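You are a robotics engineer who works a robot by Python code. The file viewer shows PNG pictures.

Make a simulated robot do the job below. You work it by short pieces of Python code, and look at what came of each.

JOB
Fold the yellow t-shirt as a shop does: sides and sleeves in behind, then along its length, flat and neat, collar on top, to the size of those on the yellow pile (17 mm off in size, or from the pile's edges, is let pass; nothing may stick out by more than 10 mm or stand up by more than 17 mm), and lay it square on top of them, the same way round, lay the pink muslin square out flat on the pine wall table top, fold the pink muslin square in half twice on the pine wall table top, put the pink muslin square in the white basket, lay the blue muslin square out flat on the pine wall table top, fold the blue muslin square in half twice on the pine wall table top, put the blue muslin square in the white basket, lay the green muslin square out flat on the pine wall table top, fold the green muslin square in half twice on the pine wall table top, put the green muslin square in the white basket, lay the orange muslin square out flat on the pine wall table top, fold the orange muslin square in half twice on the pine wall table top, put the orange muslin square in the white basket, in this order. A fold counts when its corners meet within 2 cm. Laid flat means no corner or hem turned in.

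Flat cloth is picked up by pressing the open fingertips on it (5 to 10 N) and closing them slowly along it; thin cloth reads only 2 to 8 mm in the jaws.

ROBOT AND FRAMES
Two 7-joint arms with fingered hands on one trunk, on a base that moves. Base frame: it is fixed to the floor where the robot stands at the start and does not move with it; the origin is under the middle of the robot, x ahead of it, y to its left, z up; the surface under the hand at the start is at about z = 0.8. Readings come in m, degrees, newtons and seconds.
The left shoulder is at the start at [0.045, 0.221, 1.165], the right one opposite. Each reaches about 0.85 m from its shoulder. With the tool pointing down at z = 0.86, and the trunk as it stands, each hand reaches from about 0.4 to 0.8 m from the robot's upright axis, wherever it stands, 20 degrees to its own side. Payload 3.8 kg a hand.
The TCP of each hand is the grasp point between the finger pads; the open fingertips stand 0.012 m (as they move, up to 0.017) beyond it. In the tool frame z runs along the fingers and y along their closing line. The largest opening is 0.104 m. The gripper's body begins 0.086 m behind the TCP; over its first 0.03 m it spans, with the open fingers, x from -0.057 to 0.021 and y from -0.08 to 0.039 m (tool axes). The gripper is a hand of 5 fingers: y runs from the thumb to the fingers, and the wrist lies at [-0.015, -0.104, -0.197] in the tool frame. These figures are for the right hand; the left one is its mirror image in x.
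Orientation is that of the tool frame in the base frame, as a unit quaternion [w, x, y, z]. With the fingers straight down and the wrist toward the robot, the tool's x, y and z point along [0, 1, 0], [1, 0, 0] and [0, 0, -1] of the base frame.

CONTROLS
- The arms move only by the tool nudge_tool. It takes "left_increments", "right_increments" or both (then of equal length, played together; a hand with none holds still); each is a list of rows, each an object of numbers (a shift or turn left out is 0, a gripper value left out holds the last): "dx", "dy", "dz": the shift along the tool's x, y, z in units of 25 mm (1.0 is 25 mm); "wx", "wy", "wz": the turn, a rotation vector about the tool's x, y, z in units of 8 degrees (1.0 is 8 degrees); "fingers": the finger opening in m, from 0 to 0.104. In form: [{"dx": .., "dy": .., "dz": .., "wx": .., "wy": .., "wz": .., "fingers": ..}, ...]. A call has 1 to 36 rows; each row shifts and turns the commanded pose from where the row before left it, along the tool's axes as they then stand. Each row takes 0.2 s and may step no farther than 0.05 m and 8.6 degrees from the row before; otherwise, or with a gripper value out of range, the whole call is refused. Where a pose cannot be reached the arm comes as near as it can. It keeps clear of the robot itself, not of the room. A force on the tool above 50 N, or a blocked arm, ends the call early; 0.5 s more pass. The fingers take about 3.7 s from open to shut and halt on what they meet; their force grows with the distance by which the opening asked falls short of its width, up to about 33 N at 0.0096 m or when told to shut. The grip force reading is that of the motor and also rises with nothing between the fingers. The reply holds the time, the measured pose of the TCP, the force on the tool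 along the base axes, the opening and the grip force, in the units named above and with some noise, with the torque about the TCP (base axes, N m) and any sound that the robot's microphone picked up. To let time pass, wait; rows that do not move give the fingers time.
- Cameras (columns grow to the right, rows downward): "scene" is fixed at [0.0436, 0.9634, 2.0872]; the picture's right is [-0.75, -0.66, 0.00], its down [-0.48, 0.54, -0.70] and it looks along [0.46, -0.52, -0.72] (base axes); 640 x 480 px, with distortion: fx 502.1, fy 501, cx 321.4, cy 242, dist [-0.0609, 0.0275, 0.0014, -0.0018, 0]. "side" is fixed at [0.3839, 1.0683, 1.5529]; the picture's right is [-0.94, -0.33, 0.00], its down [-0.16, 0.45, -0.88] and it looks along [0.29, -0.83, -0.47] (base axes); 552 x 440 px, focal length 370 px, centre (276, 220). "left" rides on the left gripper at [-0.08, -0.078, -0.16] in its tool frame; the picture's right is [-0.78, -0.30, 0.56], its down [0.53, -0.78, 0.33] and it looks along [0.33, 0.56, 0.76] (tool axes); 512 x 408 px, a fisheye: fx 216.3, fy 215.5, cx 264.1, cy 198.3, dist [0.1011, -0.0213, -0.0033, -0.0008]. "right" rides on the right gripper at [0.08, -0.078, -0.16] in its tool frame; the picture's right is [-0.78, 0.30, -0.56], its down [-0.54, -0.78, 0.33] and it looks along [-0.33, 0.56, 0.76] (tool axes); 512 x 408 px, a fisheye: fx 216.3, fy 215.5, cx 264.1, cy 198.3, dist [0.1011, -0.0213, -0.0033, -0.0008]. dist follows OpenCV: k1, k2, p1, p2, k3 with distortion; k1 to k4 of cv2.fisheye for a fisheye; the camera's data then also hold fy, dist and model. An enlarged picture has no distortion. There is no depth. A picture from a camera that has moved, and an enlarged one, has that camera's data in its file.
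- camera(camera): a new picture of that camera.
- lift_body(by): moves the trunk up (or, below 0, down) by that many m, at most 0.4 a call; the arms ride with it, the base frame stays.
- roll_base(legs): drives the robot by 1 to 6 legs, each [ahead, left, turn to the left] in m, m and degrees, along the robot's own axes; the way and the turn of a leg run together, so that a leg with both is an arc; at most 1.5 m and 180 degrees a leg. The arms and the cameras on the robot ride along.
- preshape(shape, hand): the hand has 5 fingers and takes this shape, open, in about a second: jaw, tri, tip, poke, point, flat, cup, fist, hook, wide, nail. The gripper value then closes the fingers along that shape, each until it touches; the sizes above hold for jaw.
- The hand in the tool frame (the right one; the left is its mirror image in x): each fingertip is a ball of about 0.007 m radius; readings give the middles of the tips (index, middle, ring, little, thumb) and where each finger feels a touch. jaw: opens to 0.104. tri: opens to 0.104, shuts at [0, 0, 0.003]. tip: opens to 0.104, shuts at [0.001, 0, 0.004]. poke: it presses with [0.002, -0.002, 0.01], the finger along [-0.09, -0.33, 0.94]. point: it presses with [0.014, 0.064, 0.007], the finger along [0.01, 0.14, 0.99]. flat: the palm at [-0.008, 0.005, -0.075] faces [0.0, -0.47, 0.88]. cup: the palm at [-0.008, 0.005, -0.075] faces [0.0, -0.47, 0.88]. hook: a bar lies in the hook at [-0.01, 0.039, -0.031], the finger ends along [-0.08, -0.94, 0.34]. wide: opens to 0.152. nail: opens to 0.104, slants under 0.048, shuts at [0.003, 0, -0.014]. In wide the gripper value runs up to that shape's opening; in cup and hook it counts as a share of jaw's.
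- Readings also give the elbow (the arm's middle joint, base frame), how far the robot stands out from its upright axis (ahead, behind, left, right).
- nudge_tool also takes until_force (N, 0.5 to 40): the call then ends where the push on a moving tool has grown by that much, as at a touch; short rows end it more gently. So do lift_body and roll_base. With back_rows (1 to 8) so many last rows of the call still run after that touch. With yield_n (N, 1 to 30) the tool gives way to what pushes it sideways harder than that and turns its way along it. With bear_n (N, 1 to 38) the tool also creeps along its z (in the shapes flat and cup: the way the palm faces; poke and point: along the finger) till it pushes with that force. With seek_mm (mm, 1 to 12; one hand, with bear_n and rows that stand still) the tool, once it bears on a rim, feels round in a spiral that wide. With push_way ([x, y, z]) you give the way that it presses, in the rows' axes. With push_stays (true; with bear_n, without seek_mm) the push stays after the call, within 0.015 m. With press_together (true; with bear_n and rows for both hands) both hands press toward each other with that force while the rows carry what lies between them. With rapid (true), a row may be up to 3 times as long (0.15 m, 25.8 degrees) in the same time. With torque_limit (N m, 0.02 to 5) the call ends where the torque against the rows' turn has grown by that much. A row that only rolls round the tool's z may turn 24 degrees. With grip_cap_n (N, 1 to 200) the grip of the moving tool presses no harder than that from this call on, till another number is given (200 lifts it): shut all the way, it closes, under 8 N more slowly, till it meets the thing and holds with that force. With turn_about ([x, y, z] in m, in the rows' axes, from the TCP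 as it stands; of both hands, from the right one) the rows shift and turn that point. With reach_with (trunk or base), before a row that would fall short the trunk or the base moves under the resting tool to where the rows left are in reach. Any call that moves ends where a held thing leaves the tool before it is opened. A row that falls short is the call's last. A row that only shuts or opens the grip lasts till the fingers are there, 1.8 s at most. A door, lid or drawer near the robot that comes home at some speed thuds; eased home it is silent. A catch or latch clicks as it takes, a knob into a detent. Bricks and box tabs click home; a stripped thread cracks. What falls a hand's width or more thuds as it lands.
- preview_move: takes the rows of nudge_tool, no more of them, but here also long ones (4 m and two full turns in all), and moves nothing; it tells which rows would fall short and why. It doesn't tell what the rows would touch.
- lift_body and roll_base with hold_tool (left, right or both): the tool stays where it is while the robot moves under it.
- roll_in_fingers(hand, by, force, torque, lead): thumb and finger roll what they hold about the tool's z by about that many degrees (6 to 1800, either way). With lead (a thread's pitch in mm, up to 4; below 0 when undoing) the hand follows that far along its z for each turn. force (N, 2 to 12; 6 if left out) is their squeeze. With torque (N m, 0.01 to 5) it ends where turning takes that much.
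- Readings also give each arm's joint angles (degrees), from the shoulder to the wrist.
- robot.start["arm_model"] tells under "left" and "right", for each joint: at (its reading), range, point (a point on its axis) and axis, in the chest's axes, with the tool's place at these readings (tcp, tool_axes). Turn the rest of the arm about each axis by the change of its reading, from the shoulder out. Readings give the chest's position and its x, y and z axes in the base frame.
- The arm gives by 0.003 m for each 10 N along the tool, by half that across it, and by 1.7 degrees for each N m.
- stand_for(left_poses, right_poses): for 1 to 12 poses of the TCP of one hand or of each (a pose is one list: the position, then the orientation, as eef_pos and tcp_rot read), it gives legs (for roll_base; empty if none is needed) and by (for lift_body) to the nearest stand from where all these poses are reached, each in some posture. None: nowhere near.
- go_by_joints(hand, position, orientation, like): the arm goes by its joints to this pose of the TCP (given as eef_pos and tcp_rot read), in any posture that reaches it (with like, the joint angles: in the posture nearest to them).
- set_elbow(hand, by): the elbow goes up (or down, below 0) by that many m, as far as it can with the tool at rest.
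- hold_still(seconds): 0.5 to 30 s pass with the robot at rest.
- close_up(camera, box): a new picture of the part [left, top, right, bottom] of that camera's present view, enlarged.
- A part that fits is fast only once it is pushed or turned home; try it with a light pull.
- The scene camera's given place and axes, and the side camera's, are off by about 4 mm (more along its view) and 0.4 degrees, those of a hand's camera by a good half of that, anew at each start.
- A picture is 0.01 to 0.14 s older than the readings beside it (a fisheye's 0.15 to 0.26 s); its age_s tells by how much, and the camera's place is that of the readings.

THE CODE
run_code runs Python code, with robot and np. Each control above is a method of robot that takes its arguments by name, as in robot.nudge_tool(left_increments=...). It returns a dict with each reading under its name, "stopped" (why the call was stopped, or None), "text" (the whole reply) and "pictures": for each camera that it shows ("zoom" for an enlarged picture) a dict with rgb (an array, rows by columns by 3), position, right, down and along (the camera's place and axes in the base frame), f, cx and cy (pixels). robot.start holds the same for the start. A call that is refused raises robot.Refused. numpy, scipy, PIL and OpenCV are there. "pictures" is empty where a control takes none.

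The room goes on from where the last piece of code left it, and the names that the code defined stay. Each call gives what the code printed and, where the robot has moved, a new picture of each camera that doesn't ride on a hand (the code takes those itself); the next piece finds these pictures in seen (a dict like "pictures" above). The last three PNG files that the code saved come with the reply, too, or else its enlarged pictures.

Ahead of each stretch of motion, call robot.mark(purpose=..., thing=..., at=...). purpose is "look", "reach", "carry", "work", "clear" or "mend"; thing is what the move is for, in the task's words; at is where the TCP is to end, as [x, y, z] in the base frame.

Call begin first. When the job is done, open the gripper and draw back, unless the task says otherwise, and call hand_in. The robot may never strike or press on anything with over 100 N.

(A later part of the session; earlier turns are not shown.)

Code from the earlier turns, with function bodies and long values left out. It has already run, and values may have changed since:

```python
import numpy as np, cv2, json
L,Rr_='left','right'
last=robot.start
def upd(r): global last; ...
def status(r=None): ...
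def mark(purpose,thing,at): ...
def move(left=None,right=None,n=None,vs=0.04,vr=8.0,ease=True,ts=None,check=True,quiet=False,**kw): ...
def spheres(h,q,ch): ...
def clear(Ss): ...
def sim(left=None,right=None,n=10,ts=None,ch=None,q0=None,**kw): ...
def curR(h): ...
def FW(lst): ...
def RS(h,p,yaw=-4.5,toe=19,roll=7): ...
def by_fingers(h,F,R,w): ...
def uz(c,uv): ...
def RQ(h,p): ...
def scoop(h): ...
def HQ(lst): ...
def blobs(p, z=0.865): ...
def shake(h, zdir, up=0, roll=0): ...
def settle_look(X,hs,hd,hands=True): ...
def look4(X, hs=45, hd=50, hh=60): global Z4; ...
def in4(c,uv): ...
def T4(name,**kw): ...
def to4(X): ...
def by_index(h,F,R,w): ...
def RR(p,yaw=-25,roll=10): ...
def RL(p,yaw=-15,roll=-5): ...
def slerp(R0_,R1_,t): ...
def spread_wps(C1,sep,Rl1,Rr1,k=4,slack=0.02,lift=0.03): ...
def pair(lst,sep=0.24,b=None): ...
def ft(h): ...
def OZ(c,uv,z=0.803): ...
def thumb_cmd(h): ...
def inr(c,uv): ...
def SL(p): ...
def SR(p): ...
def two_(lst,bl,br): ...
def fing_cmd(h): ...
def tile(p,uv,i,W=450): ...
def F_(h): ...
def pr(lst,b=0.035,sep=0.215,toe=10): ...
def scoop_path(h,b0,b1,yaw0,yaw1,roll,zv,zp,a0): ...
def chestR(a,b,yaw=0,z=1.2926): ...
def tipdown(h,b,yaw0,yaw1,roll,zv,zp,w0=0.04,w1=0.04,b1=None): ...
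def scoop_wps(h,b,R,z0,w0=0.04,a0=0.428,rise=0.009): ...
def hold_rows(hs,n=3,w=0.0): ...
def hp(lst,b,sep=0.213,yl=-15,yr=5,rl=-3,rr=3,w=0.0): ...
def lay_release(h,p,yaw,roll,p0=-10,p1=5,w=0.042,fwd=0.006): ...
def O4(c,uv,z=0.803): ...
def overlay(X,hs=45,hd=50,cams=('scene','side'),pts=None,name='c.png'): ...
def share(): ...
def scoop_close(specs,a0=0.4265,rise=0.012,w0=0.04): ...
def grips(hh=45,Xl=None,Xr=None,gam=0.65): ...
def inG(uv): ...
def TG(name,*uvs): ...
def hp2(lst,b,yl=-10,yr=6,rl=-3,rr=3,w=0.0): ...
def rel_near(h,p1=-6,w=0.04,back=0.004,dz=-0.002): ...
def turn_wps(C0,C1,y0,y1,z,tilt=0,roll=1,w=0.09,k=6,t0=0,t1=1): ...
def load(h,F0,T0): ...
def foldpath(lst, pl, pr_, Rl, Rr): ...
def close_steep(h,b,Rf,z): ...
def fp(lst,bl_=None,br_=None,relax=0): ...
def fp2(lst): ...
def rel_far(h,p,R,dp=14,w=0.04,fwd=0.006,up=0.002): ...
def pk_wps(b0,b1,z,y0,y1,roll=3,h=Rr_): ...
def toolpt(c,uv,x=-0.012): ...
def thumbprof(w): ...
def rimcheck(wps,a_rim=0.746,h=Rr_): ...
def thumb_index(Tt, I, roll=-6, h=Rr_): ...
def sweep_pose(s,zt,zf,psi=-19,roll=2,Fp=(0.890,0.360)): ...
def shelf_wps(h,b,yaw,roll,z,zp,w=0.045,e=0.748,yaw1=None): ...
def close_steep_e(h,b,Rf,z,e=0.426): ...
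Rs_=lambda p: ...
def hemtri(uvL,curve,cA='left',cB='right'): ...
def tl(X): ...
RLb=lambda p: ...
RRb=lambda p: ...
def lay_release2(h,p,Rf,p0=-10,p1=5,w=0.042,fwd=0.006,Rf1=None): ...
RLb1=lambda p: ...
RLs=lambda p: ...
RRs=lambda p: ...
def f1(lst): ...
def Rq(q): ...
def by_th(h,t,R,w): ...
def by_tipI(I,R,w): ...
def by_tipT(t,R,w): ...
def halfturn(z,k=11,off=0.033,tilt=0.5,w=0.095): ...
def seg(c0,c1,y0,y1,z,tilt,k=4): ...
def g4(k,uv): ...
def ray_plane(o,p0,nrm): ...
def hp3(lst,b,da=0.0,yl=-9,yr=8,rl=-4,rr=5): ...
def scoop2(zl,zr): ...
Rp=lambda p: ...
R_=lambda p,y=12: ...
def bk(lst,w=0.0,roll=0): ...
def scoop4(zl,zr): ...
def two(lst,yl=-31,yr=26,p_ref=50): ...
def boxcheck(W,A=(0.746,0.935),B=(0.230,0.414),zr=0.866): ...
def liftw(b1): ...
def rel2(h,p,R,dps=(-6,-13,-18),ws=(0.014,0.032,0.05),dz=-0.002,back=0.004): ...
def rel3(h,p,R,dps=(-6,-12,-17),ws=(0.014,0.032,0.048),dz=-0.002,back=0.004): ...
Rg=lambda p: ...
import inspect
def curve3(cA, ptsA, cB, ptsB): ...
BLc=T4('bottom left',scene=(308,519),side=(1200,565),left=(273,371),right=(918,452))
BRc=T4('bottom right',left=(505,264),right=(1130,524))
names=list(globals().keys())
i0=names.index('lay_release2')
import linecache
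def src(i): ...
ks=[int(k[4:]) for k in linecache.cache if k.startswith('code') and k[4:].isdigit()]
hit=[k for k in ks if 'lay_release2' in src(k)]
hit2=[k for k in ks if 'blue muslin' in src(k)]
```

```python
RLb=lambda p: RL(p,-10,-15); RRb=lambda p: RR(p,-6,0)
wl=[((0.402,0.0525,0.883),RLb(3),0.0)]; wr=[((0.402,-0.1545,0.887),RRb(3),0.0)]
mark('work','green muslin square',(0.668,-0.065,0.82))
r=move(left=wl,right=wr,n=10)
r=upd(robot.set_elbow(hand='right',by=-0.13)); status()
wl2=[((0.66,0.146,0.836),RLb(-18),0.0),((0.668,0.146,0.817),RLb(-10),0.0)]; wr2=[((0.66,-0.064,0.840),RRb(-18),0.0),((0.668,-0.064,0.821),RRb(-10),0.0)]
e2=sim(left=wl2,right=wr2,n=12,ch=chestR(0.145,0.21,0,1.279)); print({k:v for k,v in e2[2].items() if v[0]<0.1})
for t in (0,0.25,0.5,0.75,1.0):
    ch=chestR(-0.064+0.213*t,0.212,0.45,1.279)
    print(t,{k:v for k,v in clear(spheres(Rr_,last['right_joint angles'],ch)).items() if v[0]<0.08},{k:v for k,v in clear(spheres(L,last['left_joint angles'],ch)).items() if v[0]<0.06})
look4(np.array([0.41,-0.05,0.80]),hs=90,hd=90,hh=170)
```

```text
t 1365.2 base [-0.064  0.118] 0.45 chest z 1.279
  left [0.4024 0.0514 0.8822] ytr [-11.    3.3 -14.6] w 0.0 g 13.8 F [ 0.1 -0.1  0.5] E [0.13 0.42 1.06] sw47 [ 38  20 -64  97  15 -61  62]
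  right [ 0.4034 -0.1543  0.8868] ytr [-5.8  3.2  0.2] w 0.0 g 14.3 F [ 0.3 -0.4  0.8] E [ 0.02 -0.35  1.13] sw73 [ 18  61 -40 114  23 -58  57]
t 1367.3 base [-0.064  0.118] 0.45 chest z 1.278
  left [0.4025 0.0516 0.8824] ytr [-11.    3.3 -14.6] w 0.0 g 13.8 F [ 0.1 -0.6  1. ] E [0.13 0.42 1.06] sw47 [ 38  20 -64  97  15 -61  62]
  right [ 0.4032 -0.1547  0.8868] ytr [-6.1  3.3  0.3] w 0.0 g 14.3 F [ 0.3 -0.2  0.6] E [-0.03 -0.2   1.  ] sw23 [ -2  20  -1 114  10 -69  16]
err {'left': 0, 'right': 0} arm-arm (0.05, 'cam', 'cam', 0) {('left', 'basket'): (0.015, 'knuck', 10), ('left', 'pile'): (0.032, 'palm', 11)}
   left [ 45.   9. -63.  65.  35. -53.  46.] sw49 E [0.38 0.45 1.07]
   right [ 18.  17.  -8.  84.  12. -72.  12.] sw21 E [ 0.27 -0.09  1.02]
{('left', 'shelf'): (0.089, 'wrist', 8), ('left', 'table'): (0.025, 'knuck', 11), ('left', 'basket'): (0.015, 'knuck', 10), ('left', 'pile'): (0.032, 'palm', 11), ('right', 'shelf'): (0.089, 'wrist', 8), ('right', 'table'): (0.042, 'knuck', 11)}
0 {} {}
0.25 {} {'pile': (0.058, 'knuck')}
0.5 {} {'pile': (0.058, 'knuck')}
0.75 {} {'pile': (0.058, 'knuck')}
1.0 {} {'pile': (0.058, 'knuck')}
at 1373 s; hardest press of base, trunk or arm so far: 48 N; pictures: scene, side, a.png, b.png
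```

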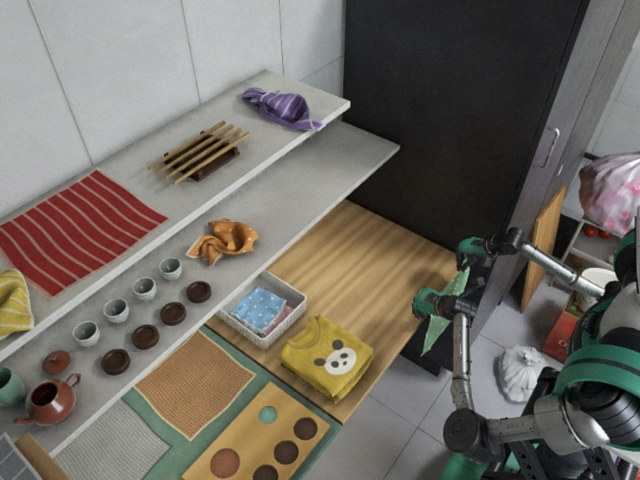

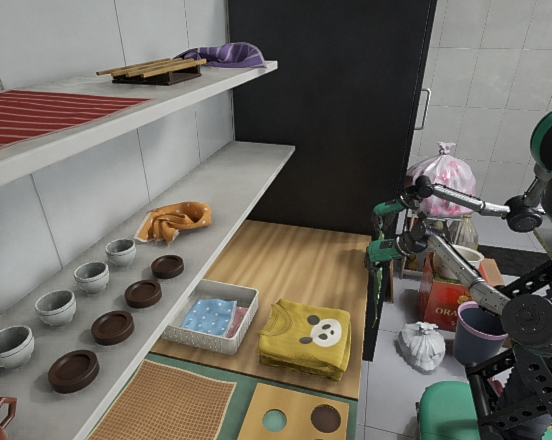

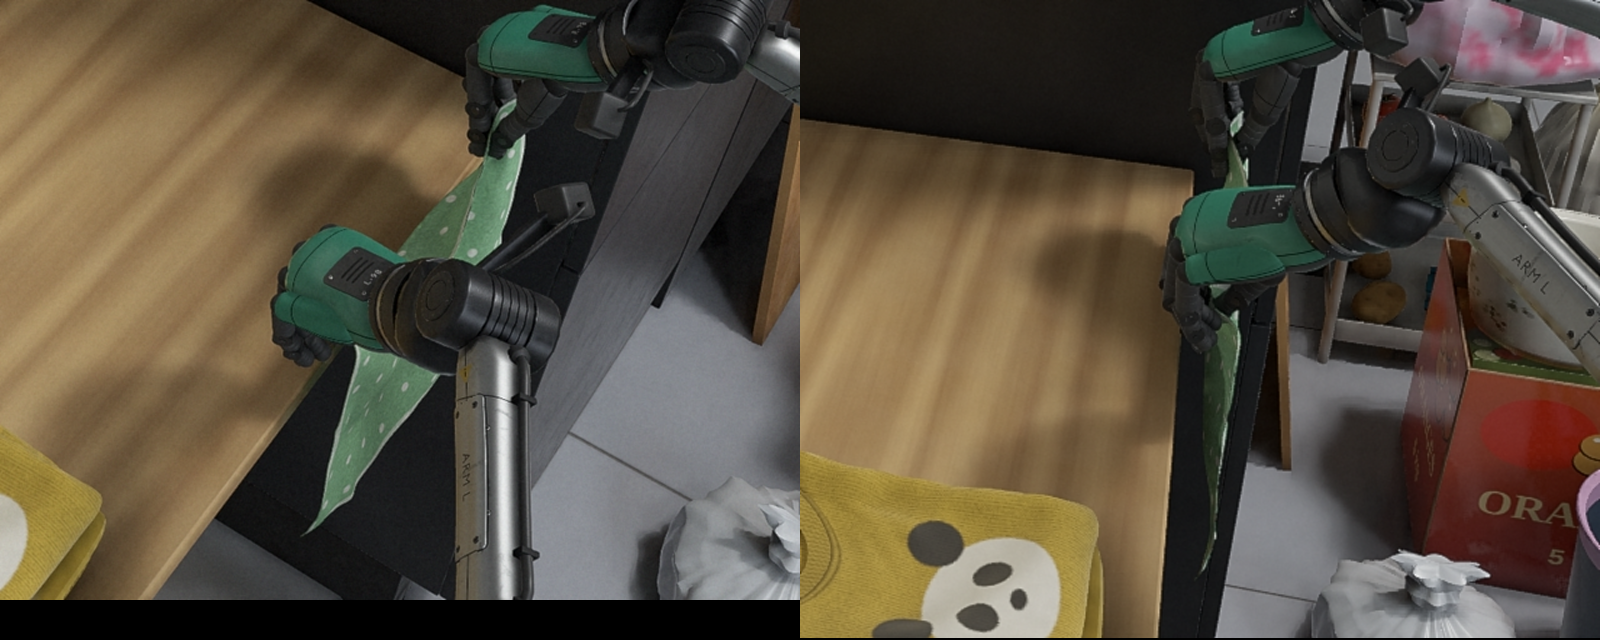

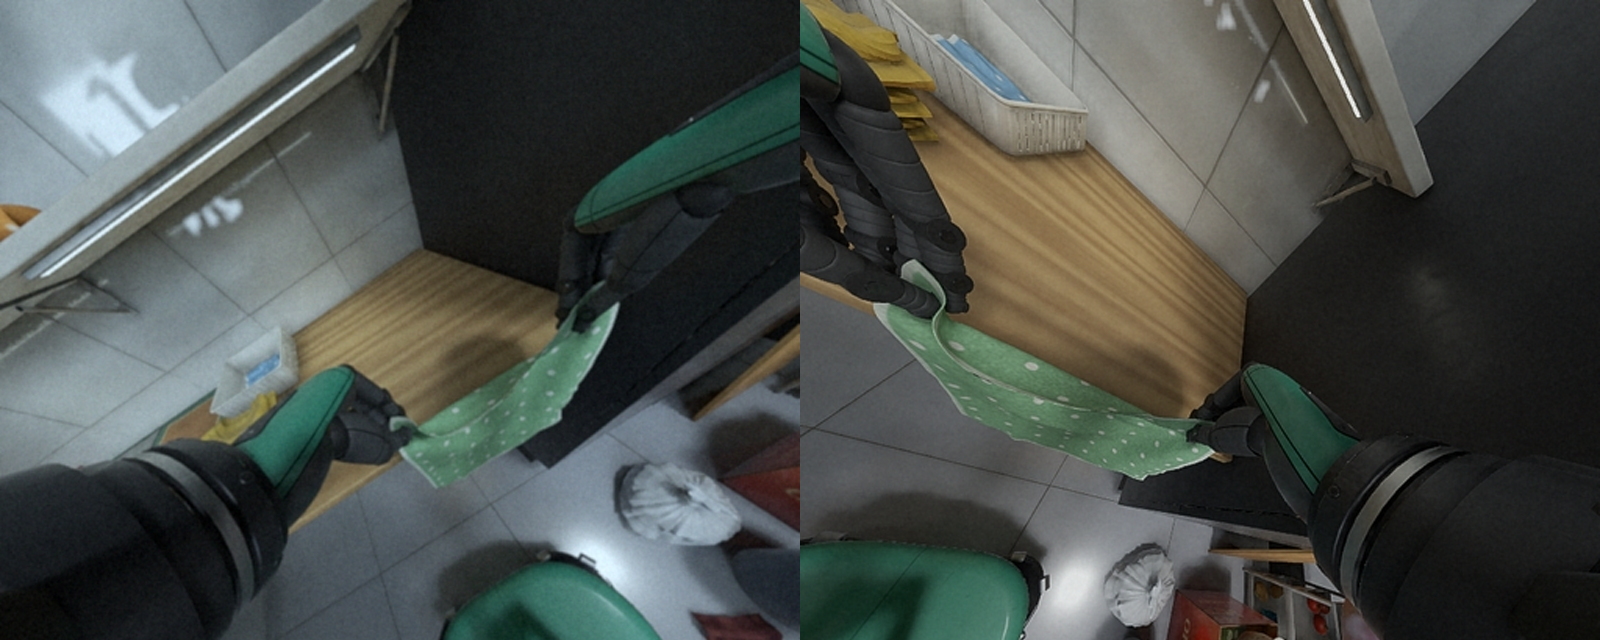

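```python
r=upd(robot.roll_base(legs=[[0.0,0.091,0.0],[0.210,0.0,0.0]])); status()
look4((0.52,0.04,0.83),hs=80,hd=90,hh=170)
```

```text
t 1381.3 base [0.151 0.206] 0.25 chest z 1.278
  left [0.6152 0.1391 0.8833] ytr [-11.1   3.3 -14.7] w 0.0 g 14.3 F [-0.2 -0.2  0.9] E [0.35 0.51 1.06] sw47 [ 38  20 -64  97  15 -61  62]
  right [ 0.6163 -0.0673  0.8877] ytr [-6.2  3.5  0.3] w 0.0 g 13.6 F [ 0.3 -0.2  0.7] E [ 0.18 -0.11  1.  ] sw23 [ -2  20  -1 114  10 -69  16]
at 1382 s; hardest press of base, trunk or arm so far: 48 N; pictures: scene, side, a.png, b.png
```

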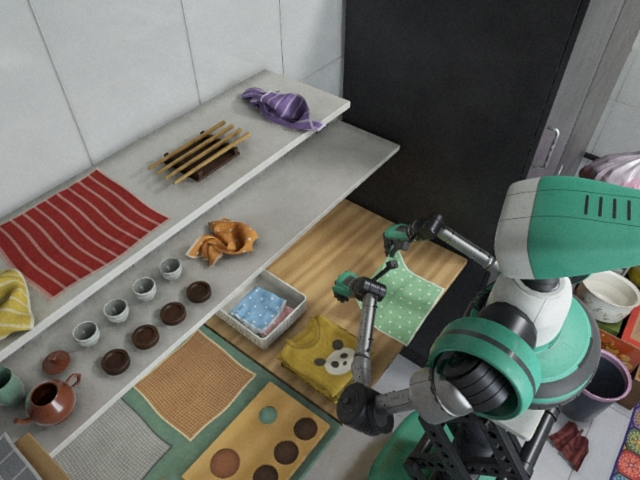

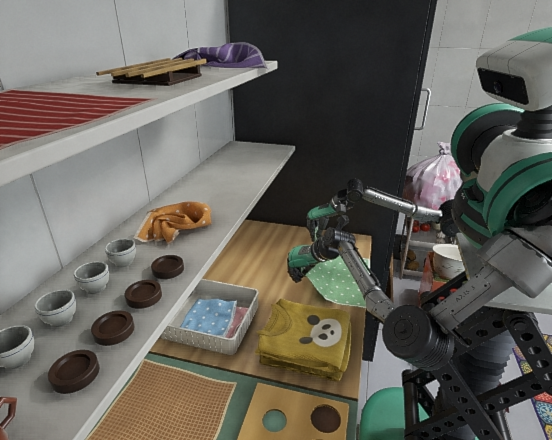

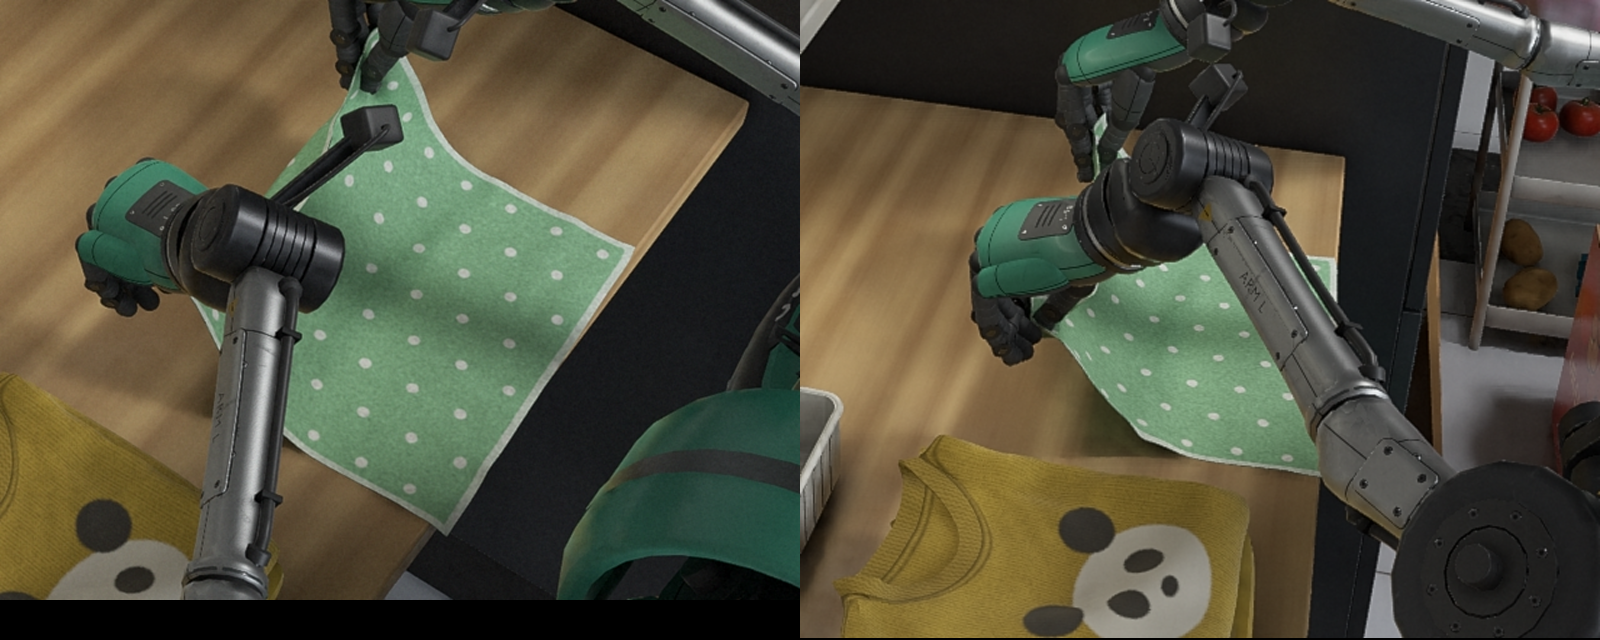

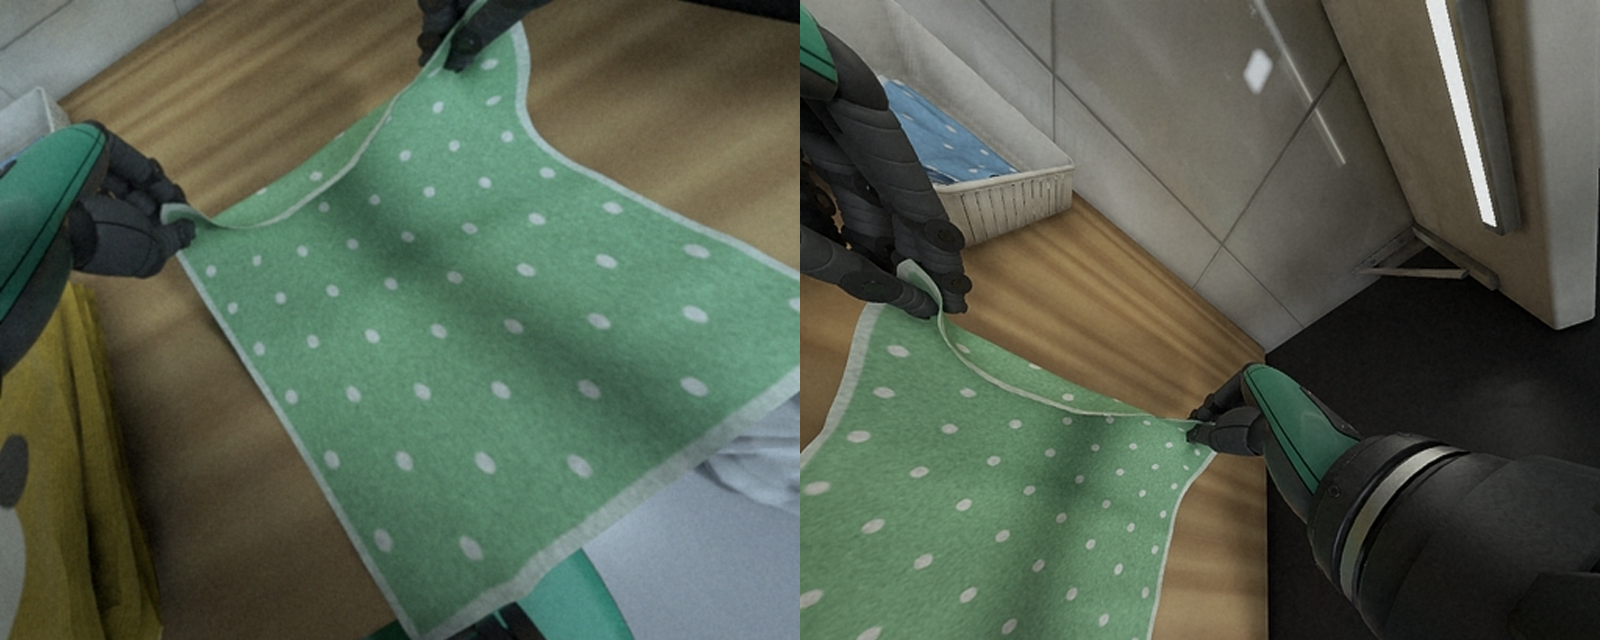

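```python
O4('scene',(634,249),0.802); O4('scene',(447,532),0.797); O4('scene',(300,447),0.803);O4('scene',(520,197),0.803)
wl2=[((0.640,0.141,0.858),RLb(-9),0.0),((0.660,0.142,0.836),RLb(-18),0.0)]; wr2=[((0.640,-0.068,0.862),RRb(-9),0.0),((0.658,-0.0685,0.840),RRb(-18),0.0)]
r=move(left=wl2,right=wr2,n=9)
look4((0.58,0.04,0.82),hs=80,hd=90,hh=150)
```

```text
scene (634, 249) [ 0.4275 -0.1116  0.802 ]
scene (447, 532) [0.4152 0.1493 0.797 ]
scene (300, 447) [0.5172 0.1556 0.803 ]
scene (520, 197) [ 0.5094 -0.1042  0.803 ]
t 1383.9 base [0.151 0.206] 0.25 chest z 1.278
  left [0.6607 0.1416 0.8352] ytr [ -4.8 -18.9 -17.5] w 0.0 g 13.9 F [ 0.2 -0.7  0.5] E [0.39 0.44 1.08] sw47 [ 47   7 -60  64  42 -62  43]
  right [ 0.6591 -0.0687  0.8392] ytr [ -5.9 -18.1  -1.8] w 0.0 g 13.7 F [ 0.4 -0.   0.8] E [ 0.29 -0.1   1.02] sw21 [ 22  17  -8  83  14 -83  11]
at 1384 s; hardest press of base, trunk or arm so far: 48 N; pictures: scene, side, a.png, b.png
```

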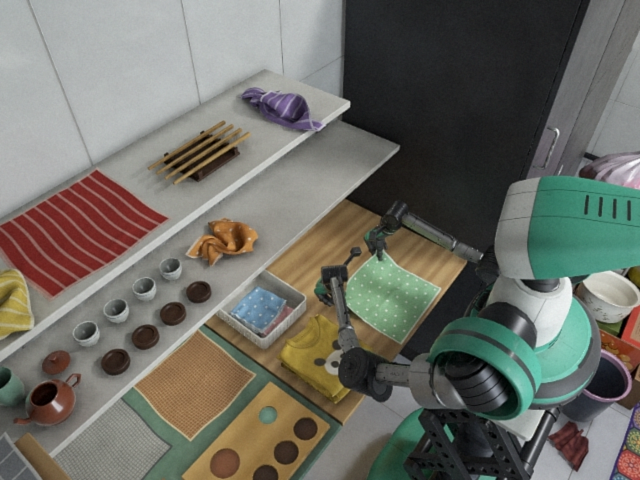

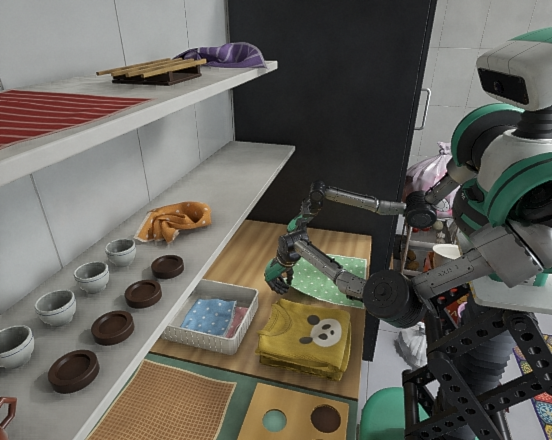

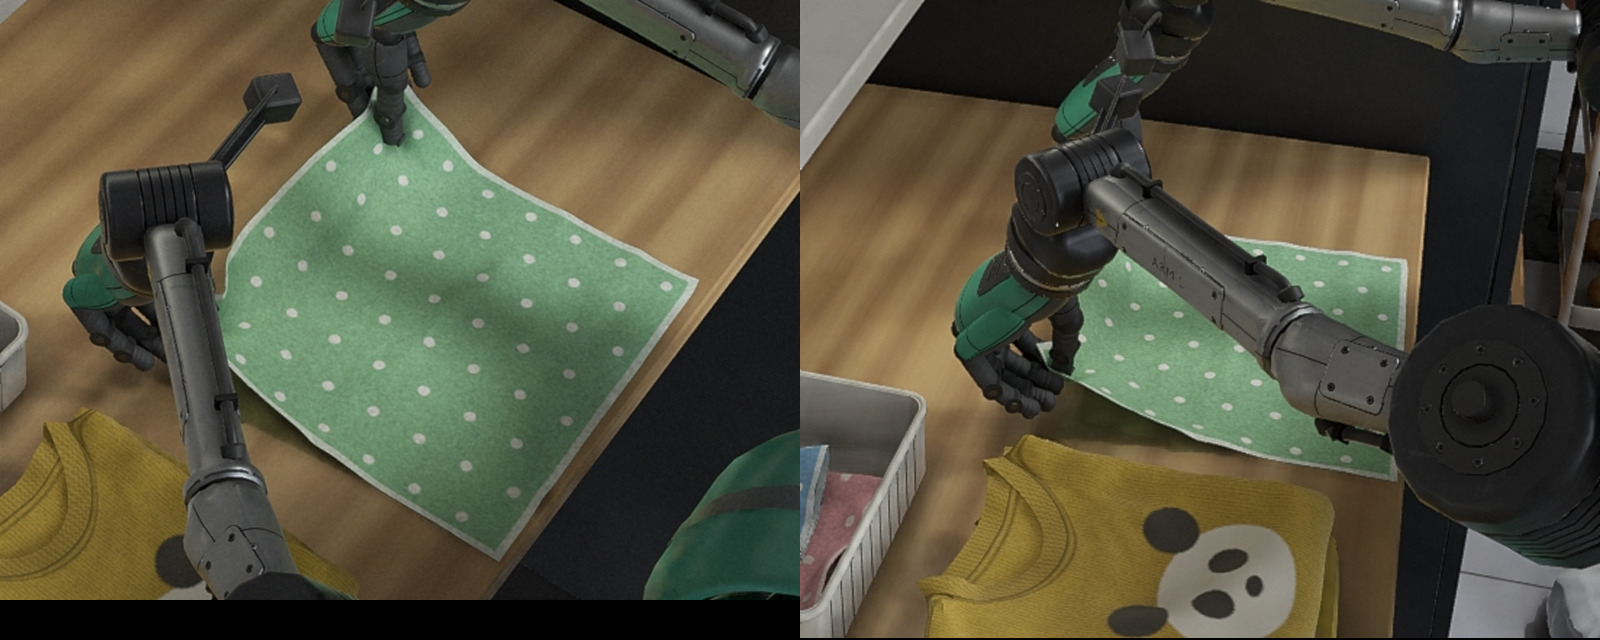

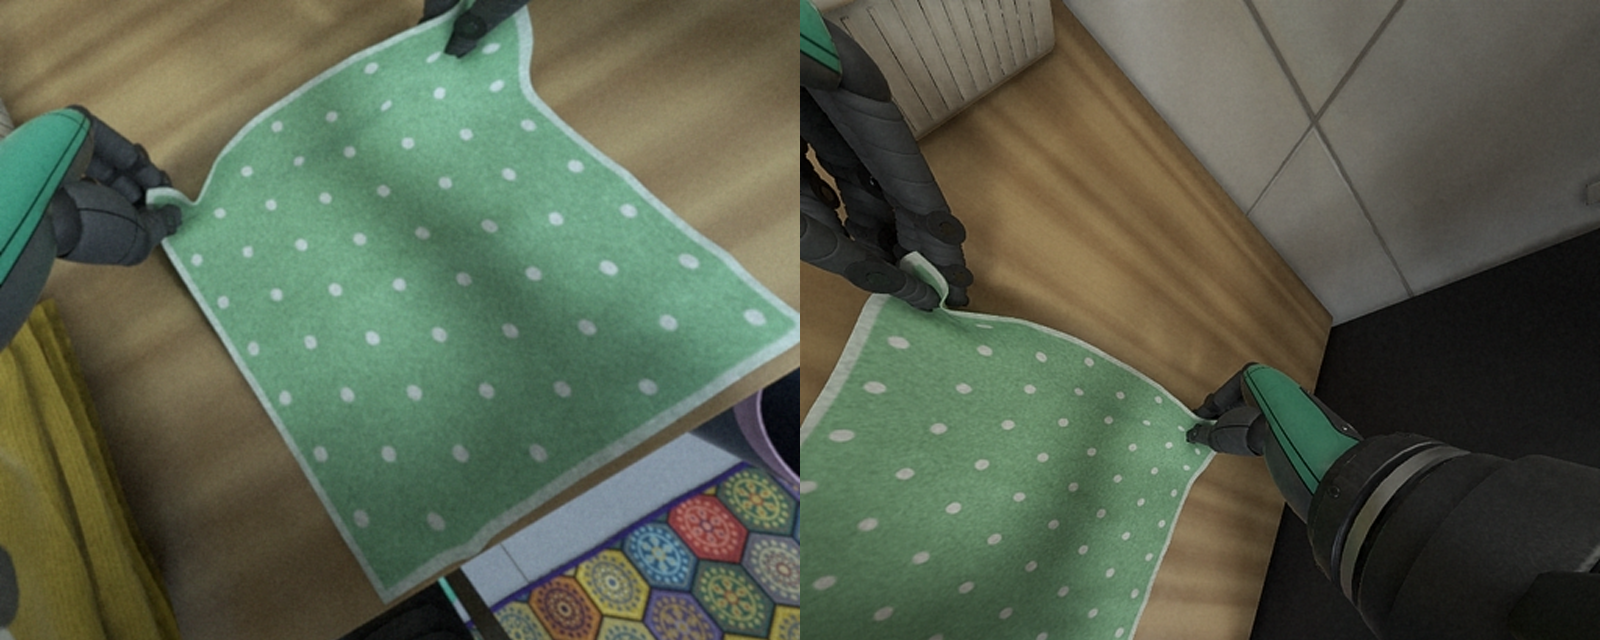

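```python
NR_=O4('scene',(699,281)); NL_=O4('scene',(499,559)); O4('scene',(560,222)); O4('scene',(345,460))
O4('side',(1407,261)); O4('side',(1397,479))
```

```text
scene (699, 281) [ 0.4368 -0.1069  0.803 ]
scene (499, 559) [0.4306 0.1581 0.803 ]
scene (560, 222) [ 0.5356 -0.0953  0.803 ]
scene (345, 460) [0.5436 0.1548 0.803 ]
side (1407, 261) [ 0.4372 -0.1042  0.803 ]
side (1397, 479) [0.4305 0.158  0.803 ]
at 1384 s; hardest press of base, trunk or arm so far: 48 N; pictures: none, as the robot has not moved
```

```python
pL=(0.675,0.139,0.819); pR=(0.667,-0.071,0.821)
RLb1=lambda p: RL(p,-10,-4)
wl=[(pL,RLb(-10),0.0)]+lay_release2(L,pL,RLb,Rf1=RLb1); wr=[(pR,RRb(-10),0.0)]+lay_release2(Rr_,pR,RRb)
e2=sim(left=wl,right=wr,n=16); print({k:v for k,v in e2[2].items() if v[0]<0.03})
mark('work','green muslin square',pL)
r=move(left=wl,right=wr,n=15,ease=False,ts=[6/15,9/15,12/15,1])
look4((0.60,0.03,0.81),hs=80,hd=90,hh=150)
```

```text
err {'left': 0.0002, 'right': 0.0001} arm-arm (0.018, 'cam', 'cam', 15) {('left', 'basket'): (0.017, 'knuck', 2)}
   left [ 46.   5. -68.  66.  10. -53.  58.] sw50 E [0.38 0.43 1.07]
   right [ 11.  17.  -5.  89.   9. -55.  13.] sw21 E [ 0.24 -0.1   1.01]
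{('left', 'table'): (0.027, 'knuck', 3), ('left', 'basket'): (0.017, 'knuck', 2)}
t 1387.7 base [0.151 0.206] 0.25 chest z 1.278
  left [0.701  0.1358 0.8255] ytr [-10.    4.8  -3.1] w 0.0406 g 0.1 F [-0.3  0.1  0.8] E [0.38 0.43 1.07] sw50 [ 46   6 -69  66  10 -54  58]
  right [ 0.693  -0.0729  0.827 ] ytr [-5.7  5.1  0.1] w 0.0406 g 0.1 F [ 0.6 -0.3  0.8] E [ 0.24 -0.1   1.  ] sw21 [ 11  17  -5  89   9 -55  13]
at 1388 s; hardest press of base, trunk or arm so far: 48 N; pictures: scene, side, a.png, b.png
```

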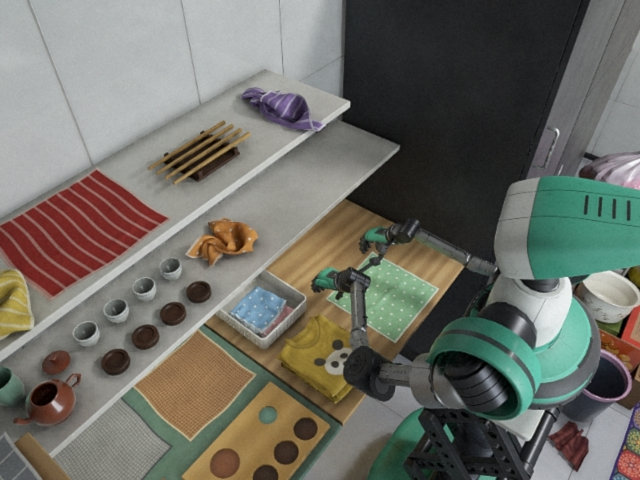

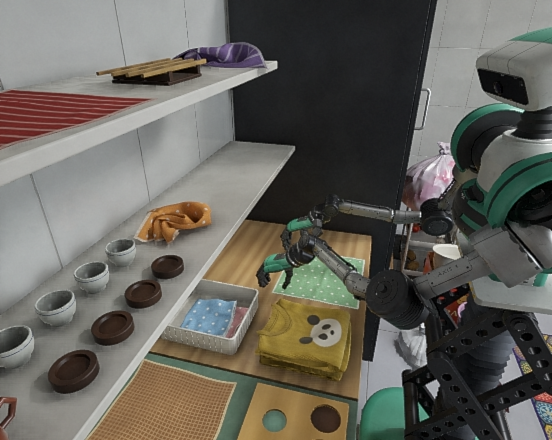

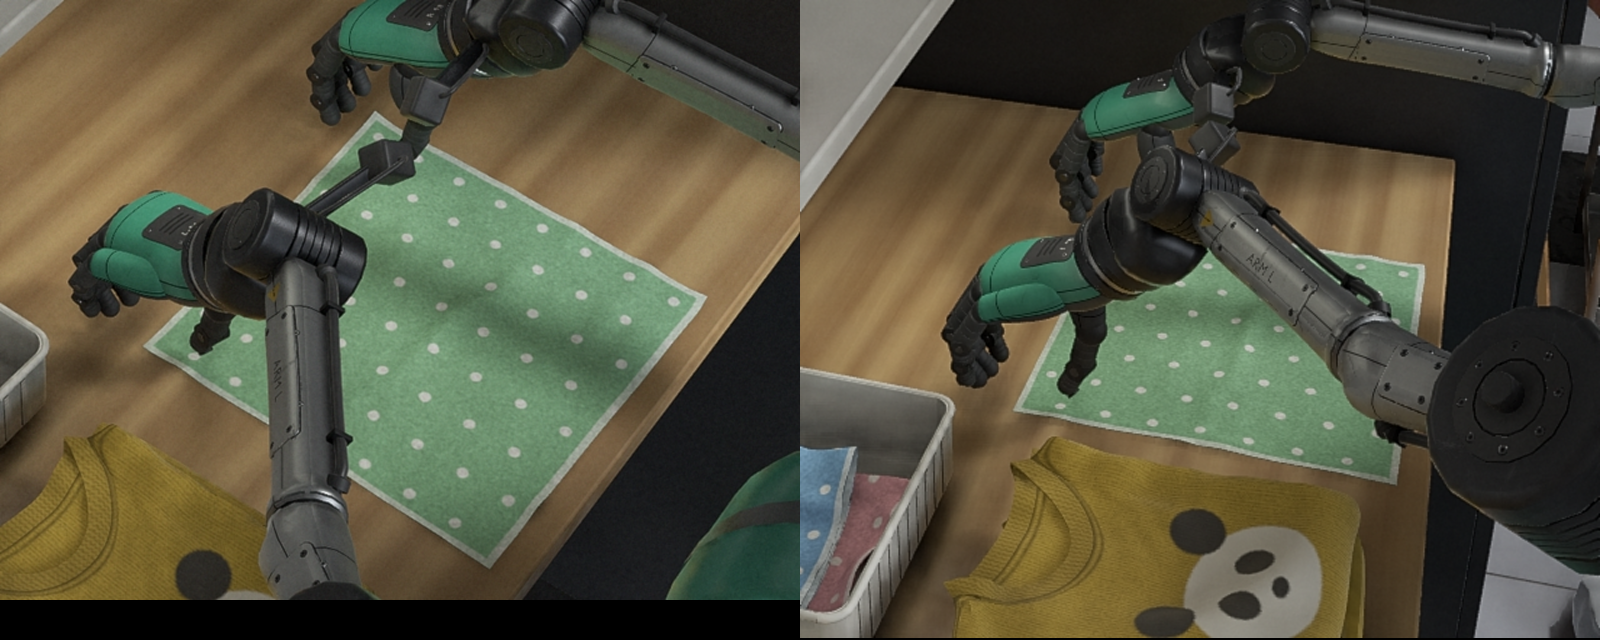

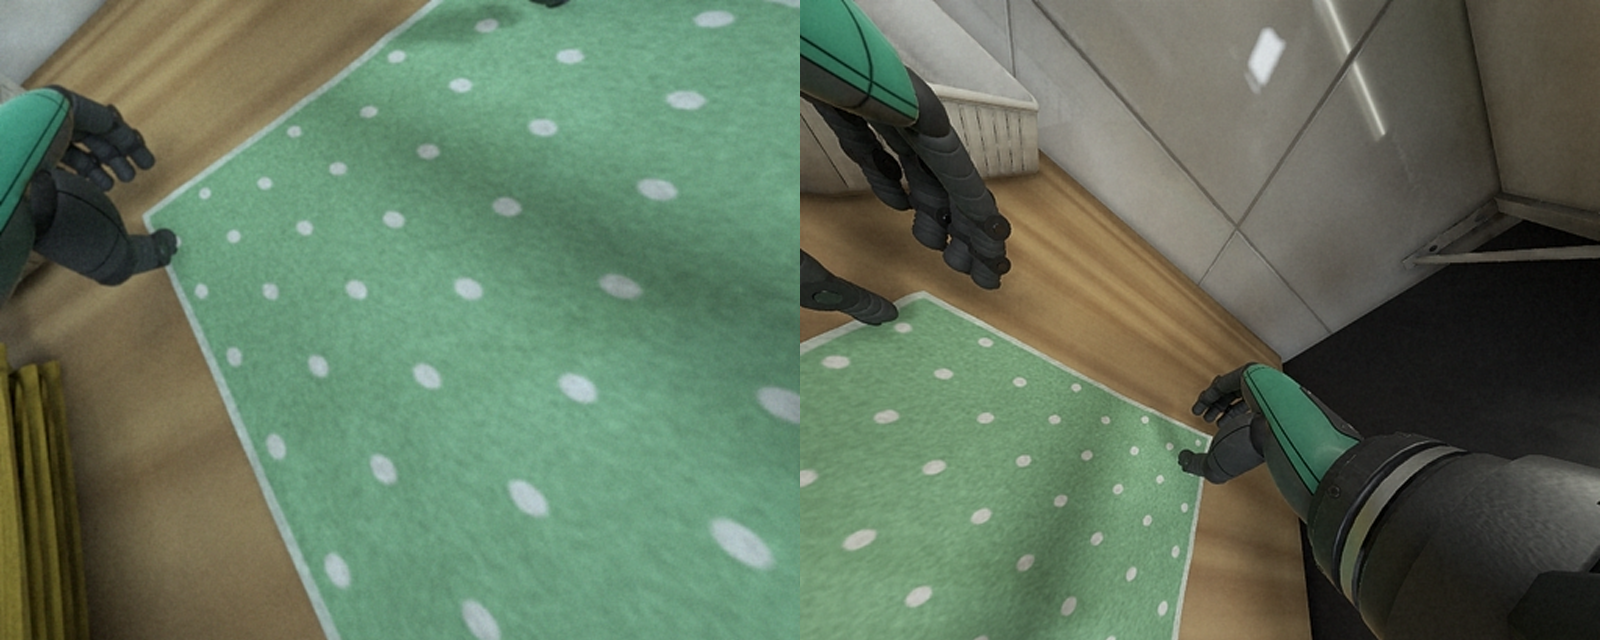

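```python
NR_=O4('scene',(707,297)); NL_=O4('scene',(490,569)); FR_=O4('scene',(375,112)); FL_=O4('scene',(144,347))
O4('side',(1425,265)); O4('side',(1397,484)); O4('side',(1014,409))
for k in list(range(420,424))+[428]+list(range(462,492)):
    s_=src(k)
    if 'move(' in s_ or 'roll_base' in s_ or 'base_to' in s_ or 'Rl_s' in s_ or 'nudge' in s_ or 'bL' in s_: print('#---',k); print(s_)
```

```text
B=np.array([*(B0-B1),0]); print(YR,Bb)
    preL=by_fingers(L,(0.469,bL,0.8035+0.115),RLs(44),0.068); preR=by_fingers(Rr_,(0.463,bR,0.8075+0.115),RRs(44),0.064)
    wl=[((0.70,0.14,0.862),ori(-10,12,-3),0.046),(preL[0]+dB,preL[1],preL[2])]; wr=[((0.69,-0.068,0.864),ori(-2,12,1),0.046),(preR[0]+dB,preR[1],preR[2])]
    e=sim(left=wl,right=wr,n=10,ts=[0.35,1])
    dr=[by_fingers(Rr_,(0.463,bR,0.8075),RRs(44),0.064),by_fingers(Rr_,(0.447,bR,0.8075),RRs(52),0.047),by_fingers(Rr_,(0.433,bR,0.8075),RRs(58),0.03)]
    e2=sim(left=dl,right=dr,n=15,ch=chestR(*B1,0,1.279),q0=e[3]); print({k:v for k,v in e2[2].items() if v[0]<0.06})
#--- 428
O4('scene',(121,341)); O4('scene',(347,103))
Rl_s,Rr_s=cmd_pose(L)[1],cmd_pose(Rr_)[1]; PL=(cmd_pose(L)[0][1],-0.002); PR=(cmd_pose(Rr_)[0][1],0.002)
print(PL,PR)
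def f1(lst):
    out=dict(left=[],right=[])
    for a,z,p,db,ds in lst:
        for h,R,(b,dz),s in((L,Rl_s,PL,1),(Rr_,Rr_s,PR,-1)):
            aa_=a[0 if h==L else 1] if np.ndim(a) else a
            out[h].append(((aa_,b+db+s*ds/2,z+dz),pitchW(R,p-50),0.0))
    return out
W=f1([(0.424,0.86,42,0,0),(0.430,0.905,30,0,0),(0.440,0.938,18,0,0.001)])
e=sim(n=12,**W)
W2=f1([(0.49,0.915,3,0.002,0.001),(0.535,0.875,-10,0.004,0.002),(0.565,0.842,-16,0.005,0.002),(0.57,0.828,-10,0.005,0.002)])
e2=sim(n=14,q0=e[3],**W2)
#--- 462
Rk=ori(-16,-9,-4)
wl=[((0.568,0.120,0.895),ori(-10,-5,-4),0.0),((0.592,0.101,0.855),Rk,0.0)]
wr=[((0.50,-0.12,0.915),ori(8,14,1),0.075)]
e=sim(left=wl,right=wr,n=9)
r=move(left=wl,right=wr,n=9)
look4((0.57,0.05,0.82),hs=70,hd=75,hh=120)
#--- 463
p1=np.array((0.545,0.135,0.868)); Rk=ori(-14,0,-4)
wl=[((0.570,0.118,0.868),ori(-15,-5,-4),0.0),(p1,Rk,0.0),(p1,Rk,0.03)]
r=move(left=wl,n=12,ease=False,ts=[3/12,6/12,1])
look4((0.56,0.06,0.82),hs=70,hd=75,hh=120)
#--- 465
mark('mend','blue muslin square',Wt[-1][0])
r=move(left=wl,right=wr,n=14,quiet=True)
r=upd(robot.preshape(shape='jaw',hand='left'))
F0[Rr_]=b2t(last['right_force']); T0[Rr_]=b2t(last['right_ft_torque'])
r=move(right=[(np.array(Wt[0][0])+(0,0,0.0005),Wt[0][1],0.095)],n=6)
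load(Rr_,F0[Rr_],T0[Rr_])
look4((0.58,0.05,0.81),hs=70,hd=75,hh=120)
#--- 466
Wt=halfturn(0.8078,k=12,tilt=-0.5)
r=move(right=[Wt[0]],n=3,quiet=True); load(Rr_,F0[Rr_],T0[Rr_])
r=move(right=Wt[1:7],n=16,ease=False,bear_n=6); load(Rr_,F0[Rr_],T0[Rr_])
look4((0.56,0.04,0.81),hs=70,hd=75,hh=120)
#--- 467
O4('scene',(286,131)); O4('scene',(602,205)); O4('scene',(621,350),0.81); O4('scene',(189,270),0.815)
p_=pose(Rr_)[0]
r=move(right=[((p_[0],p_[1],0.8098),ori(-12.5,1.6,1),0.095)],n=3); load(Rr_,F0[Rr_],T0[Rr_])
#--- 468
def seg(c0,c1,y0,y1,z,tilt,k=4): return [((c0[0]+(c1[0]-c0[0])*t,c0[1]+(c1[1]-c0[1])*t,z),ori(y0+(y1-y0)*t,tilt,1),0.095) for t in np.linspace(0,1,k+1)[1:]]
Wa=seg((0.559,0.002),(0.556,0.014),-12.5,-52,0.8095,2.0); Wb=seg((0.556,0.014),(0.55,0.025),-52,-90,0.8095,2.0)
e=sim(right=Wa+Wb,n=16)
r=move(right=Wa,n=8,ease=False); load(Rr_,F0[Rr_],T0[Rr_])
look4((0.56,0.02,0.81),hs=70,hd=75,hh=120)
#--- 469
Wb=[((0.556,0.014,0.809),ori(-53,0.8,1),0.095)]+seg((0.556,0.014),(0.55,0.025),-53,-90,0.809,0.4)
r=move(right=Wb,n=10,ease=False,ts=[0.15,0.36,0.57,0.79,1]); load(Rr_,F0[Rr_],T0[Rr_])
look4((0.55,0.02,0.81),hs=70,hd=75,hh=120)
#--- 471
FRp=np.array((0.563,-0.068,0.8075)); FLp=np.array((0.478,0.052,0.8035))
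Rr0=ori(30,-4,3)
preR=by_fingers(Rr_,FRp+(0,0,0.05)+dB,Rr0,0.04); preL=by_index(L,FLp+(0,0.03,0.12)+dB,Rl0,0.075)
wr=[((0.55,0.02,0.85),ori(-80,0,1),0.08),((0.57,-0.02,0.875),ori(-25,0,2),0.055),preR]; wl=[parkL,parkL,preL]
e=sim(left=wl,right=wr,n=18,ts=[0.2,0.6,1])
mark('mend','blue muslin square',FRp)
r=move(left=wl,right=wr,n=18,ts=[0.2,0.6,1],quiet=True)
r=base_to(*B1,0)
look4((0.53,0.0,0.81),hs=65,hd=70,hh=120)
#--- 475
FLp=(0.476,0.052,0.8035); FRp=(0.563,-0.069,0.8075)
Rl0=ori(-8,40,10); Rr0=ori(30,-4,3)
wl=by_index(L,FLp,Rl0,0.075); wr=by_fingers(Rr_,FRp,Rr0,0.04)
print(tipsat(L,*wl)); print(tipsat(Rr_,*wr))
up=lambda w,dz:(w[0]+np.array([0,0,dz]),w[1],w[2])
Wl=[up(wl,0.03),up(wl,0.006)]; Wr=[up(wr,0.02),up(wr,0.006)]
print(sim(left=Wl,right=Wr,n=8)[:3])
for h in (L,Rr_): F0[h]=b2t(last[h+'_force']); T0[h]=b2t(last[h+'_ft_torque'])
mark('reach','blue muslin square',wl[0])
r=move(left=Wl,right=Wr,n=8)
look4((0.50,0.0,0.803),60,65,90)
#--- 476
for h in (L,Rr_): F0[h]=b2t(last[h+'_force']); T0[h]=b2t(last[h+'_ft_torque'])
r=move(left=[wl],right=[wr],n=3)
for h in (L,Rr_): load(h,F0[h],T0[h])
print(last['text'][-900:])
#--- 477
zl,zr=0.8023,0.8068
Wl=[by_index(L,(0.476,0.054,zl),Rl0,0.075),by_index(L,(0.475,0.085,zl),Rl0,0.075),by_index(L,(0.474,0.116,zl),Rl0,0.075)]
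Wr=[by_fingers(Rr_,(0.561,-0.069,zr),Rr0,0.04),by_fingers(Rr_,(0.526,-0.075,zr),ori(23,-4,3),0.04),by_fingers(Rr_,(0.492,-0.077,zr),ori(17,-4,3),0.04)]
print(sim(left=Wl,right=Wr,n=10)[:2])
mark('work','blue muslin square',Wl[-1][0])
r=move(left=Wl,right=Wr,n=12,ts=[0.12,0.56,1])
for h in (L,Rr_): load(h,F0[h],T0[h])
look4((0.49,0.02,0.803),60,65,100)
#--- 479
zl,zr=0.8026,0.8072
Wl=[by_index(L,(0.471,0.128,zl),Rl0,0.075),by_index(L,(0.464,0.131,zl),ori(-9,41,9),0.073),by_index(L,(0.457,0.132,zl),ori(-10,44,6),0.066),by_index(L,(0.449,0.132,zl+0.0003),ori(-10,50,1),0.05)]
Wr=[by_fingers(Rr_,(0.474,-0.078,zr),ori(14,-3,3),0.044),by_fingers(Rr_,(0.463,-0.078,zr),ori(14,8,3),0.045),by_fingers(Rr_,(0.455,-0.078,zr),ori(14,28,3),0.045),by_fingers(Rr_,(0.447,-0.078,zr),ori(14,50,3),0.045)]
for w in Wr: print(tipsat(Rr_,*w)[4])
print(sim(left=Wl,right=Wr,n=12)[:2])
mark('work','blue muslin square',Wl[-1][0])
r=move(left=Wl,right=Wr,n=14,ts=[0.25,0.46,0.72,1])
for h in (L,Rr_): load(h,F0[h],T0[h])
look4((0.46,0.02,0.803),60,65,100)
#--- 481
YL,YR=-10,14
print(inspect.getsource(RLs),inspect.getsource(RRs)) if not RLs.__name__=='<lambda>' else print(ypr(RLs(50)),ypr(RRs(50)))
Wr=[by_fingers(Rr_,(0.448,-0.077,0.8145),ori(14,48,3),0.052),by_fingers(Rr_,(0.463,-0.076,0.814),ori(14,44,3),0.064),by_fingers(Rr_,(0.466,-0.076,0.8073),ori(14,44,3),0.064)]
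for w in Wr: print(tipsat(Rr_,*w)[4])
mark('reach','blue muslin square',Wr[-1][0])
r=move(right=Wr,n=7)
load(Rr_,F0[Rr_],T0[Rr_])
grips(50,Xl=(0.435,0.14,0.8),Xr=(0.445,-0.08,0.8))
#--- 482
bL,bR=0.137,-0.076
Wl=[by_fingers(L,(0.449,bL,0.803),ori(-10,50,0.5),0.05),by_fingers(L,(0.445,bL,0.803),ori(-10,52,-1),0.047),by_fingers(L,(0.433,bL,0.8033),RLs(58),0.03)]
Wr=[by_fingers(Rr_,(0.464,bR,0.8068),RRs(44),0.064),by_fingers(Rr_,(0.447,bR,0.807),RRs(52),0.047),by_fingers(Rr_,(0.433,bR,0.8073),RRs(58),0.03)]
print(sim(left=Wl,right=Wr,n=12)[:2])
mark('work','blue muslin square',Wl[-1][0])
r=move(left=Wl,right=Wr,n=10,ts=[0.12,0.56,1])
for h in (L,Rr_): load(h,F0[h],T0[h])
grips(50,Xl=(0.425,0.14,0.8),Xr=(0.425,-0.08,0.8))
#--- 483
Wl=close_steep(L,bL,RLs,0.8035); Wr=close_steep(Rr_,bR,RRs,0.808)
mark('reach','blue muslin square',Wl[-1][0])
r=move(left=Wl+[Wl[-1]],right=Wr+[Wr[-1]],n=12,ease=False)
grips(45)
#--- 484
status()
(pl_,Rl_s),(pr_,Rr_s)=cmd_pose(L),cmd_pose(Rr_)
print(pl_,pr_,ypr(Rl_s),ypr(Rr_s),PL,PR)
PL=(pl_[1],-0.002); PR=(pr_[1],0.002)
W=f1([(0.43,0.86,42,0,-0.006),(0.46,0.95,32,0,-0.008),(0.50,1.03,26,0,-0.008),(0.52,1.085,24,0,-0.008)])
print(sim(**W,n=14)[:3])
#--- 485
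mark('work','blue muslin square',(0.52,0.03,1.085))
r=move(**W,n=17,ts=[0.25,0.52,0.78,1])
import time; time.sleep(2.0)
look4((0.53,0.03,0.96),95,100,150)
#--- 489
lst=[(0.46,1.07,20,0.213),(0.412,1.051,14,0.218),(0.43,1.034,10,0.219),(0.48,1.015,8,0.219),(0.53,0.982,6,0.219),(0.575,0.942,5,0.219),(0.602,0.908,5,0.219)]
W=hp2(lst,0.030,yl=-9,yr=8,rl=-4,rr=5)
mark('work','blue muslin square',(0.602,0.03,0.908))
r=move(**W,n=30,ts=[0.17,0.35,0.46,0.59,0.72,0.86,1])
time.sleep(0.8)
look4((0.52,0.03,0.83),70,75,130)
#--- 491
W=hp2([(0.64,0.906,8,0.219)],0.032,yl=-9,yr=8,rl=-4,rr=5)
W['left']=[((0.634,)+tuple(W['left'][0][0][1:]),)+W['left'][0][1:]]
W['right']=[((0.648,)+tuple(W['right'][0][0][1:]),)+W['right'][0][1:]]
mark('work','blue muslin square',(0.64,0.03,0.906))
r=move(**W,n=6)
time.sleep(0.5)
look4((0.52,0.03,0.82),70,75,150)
at 1388 s; hardest press of base, trunk or arm so far: 48 N; pictures: none, as the robot has not moved
```

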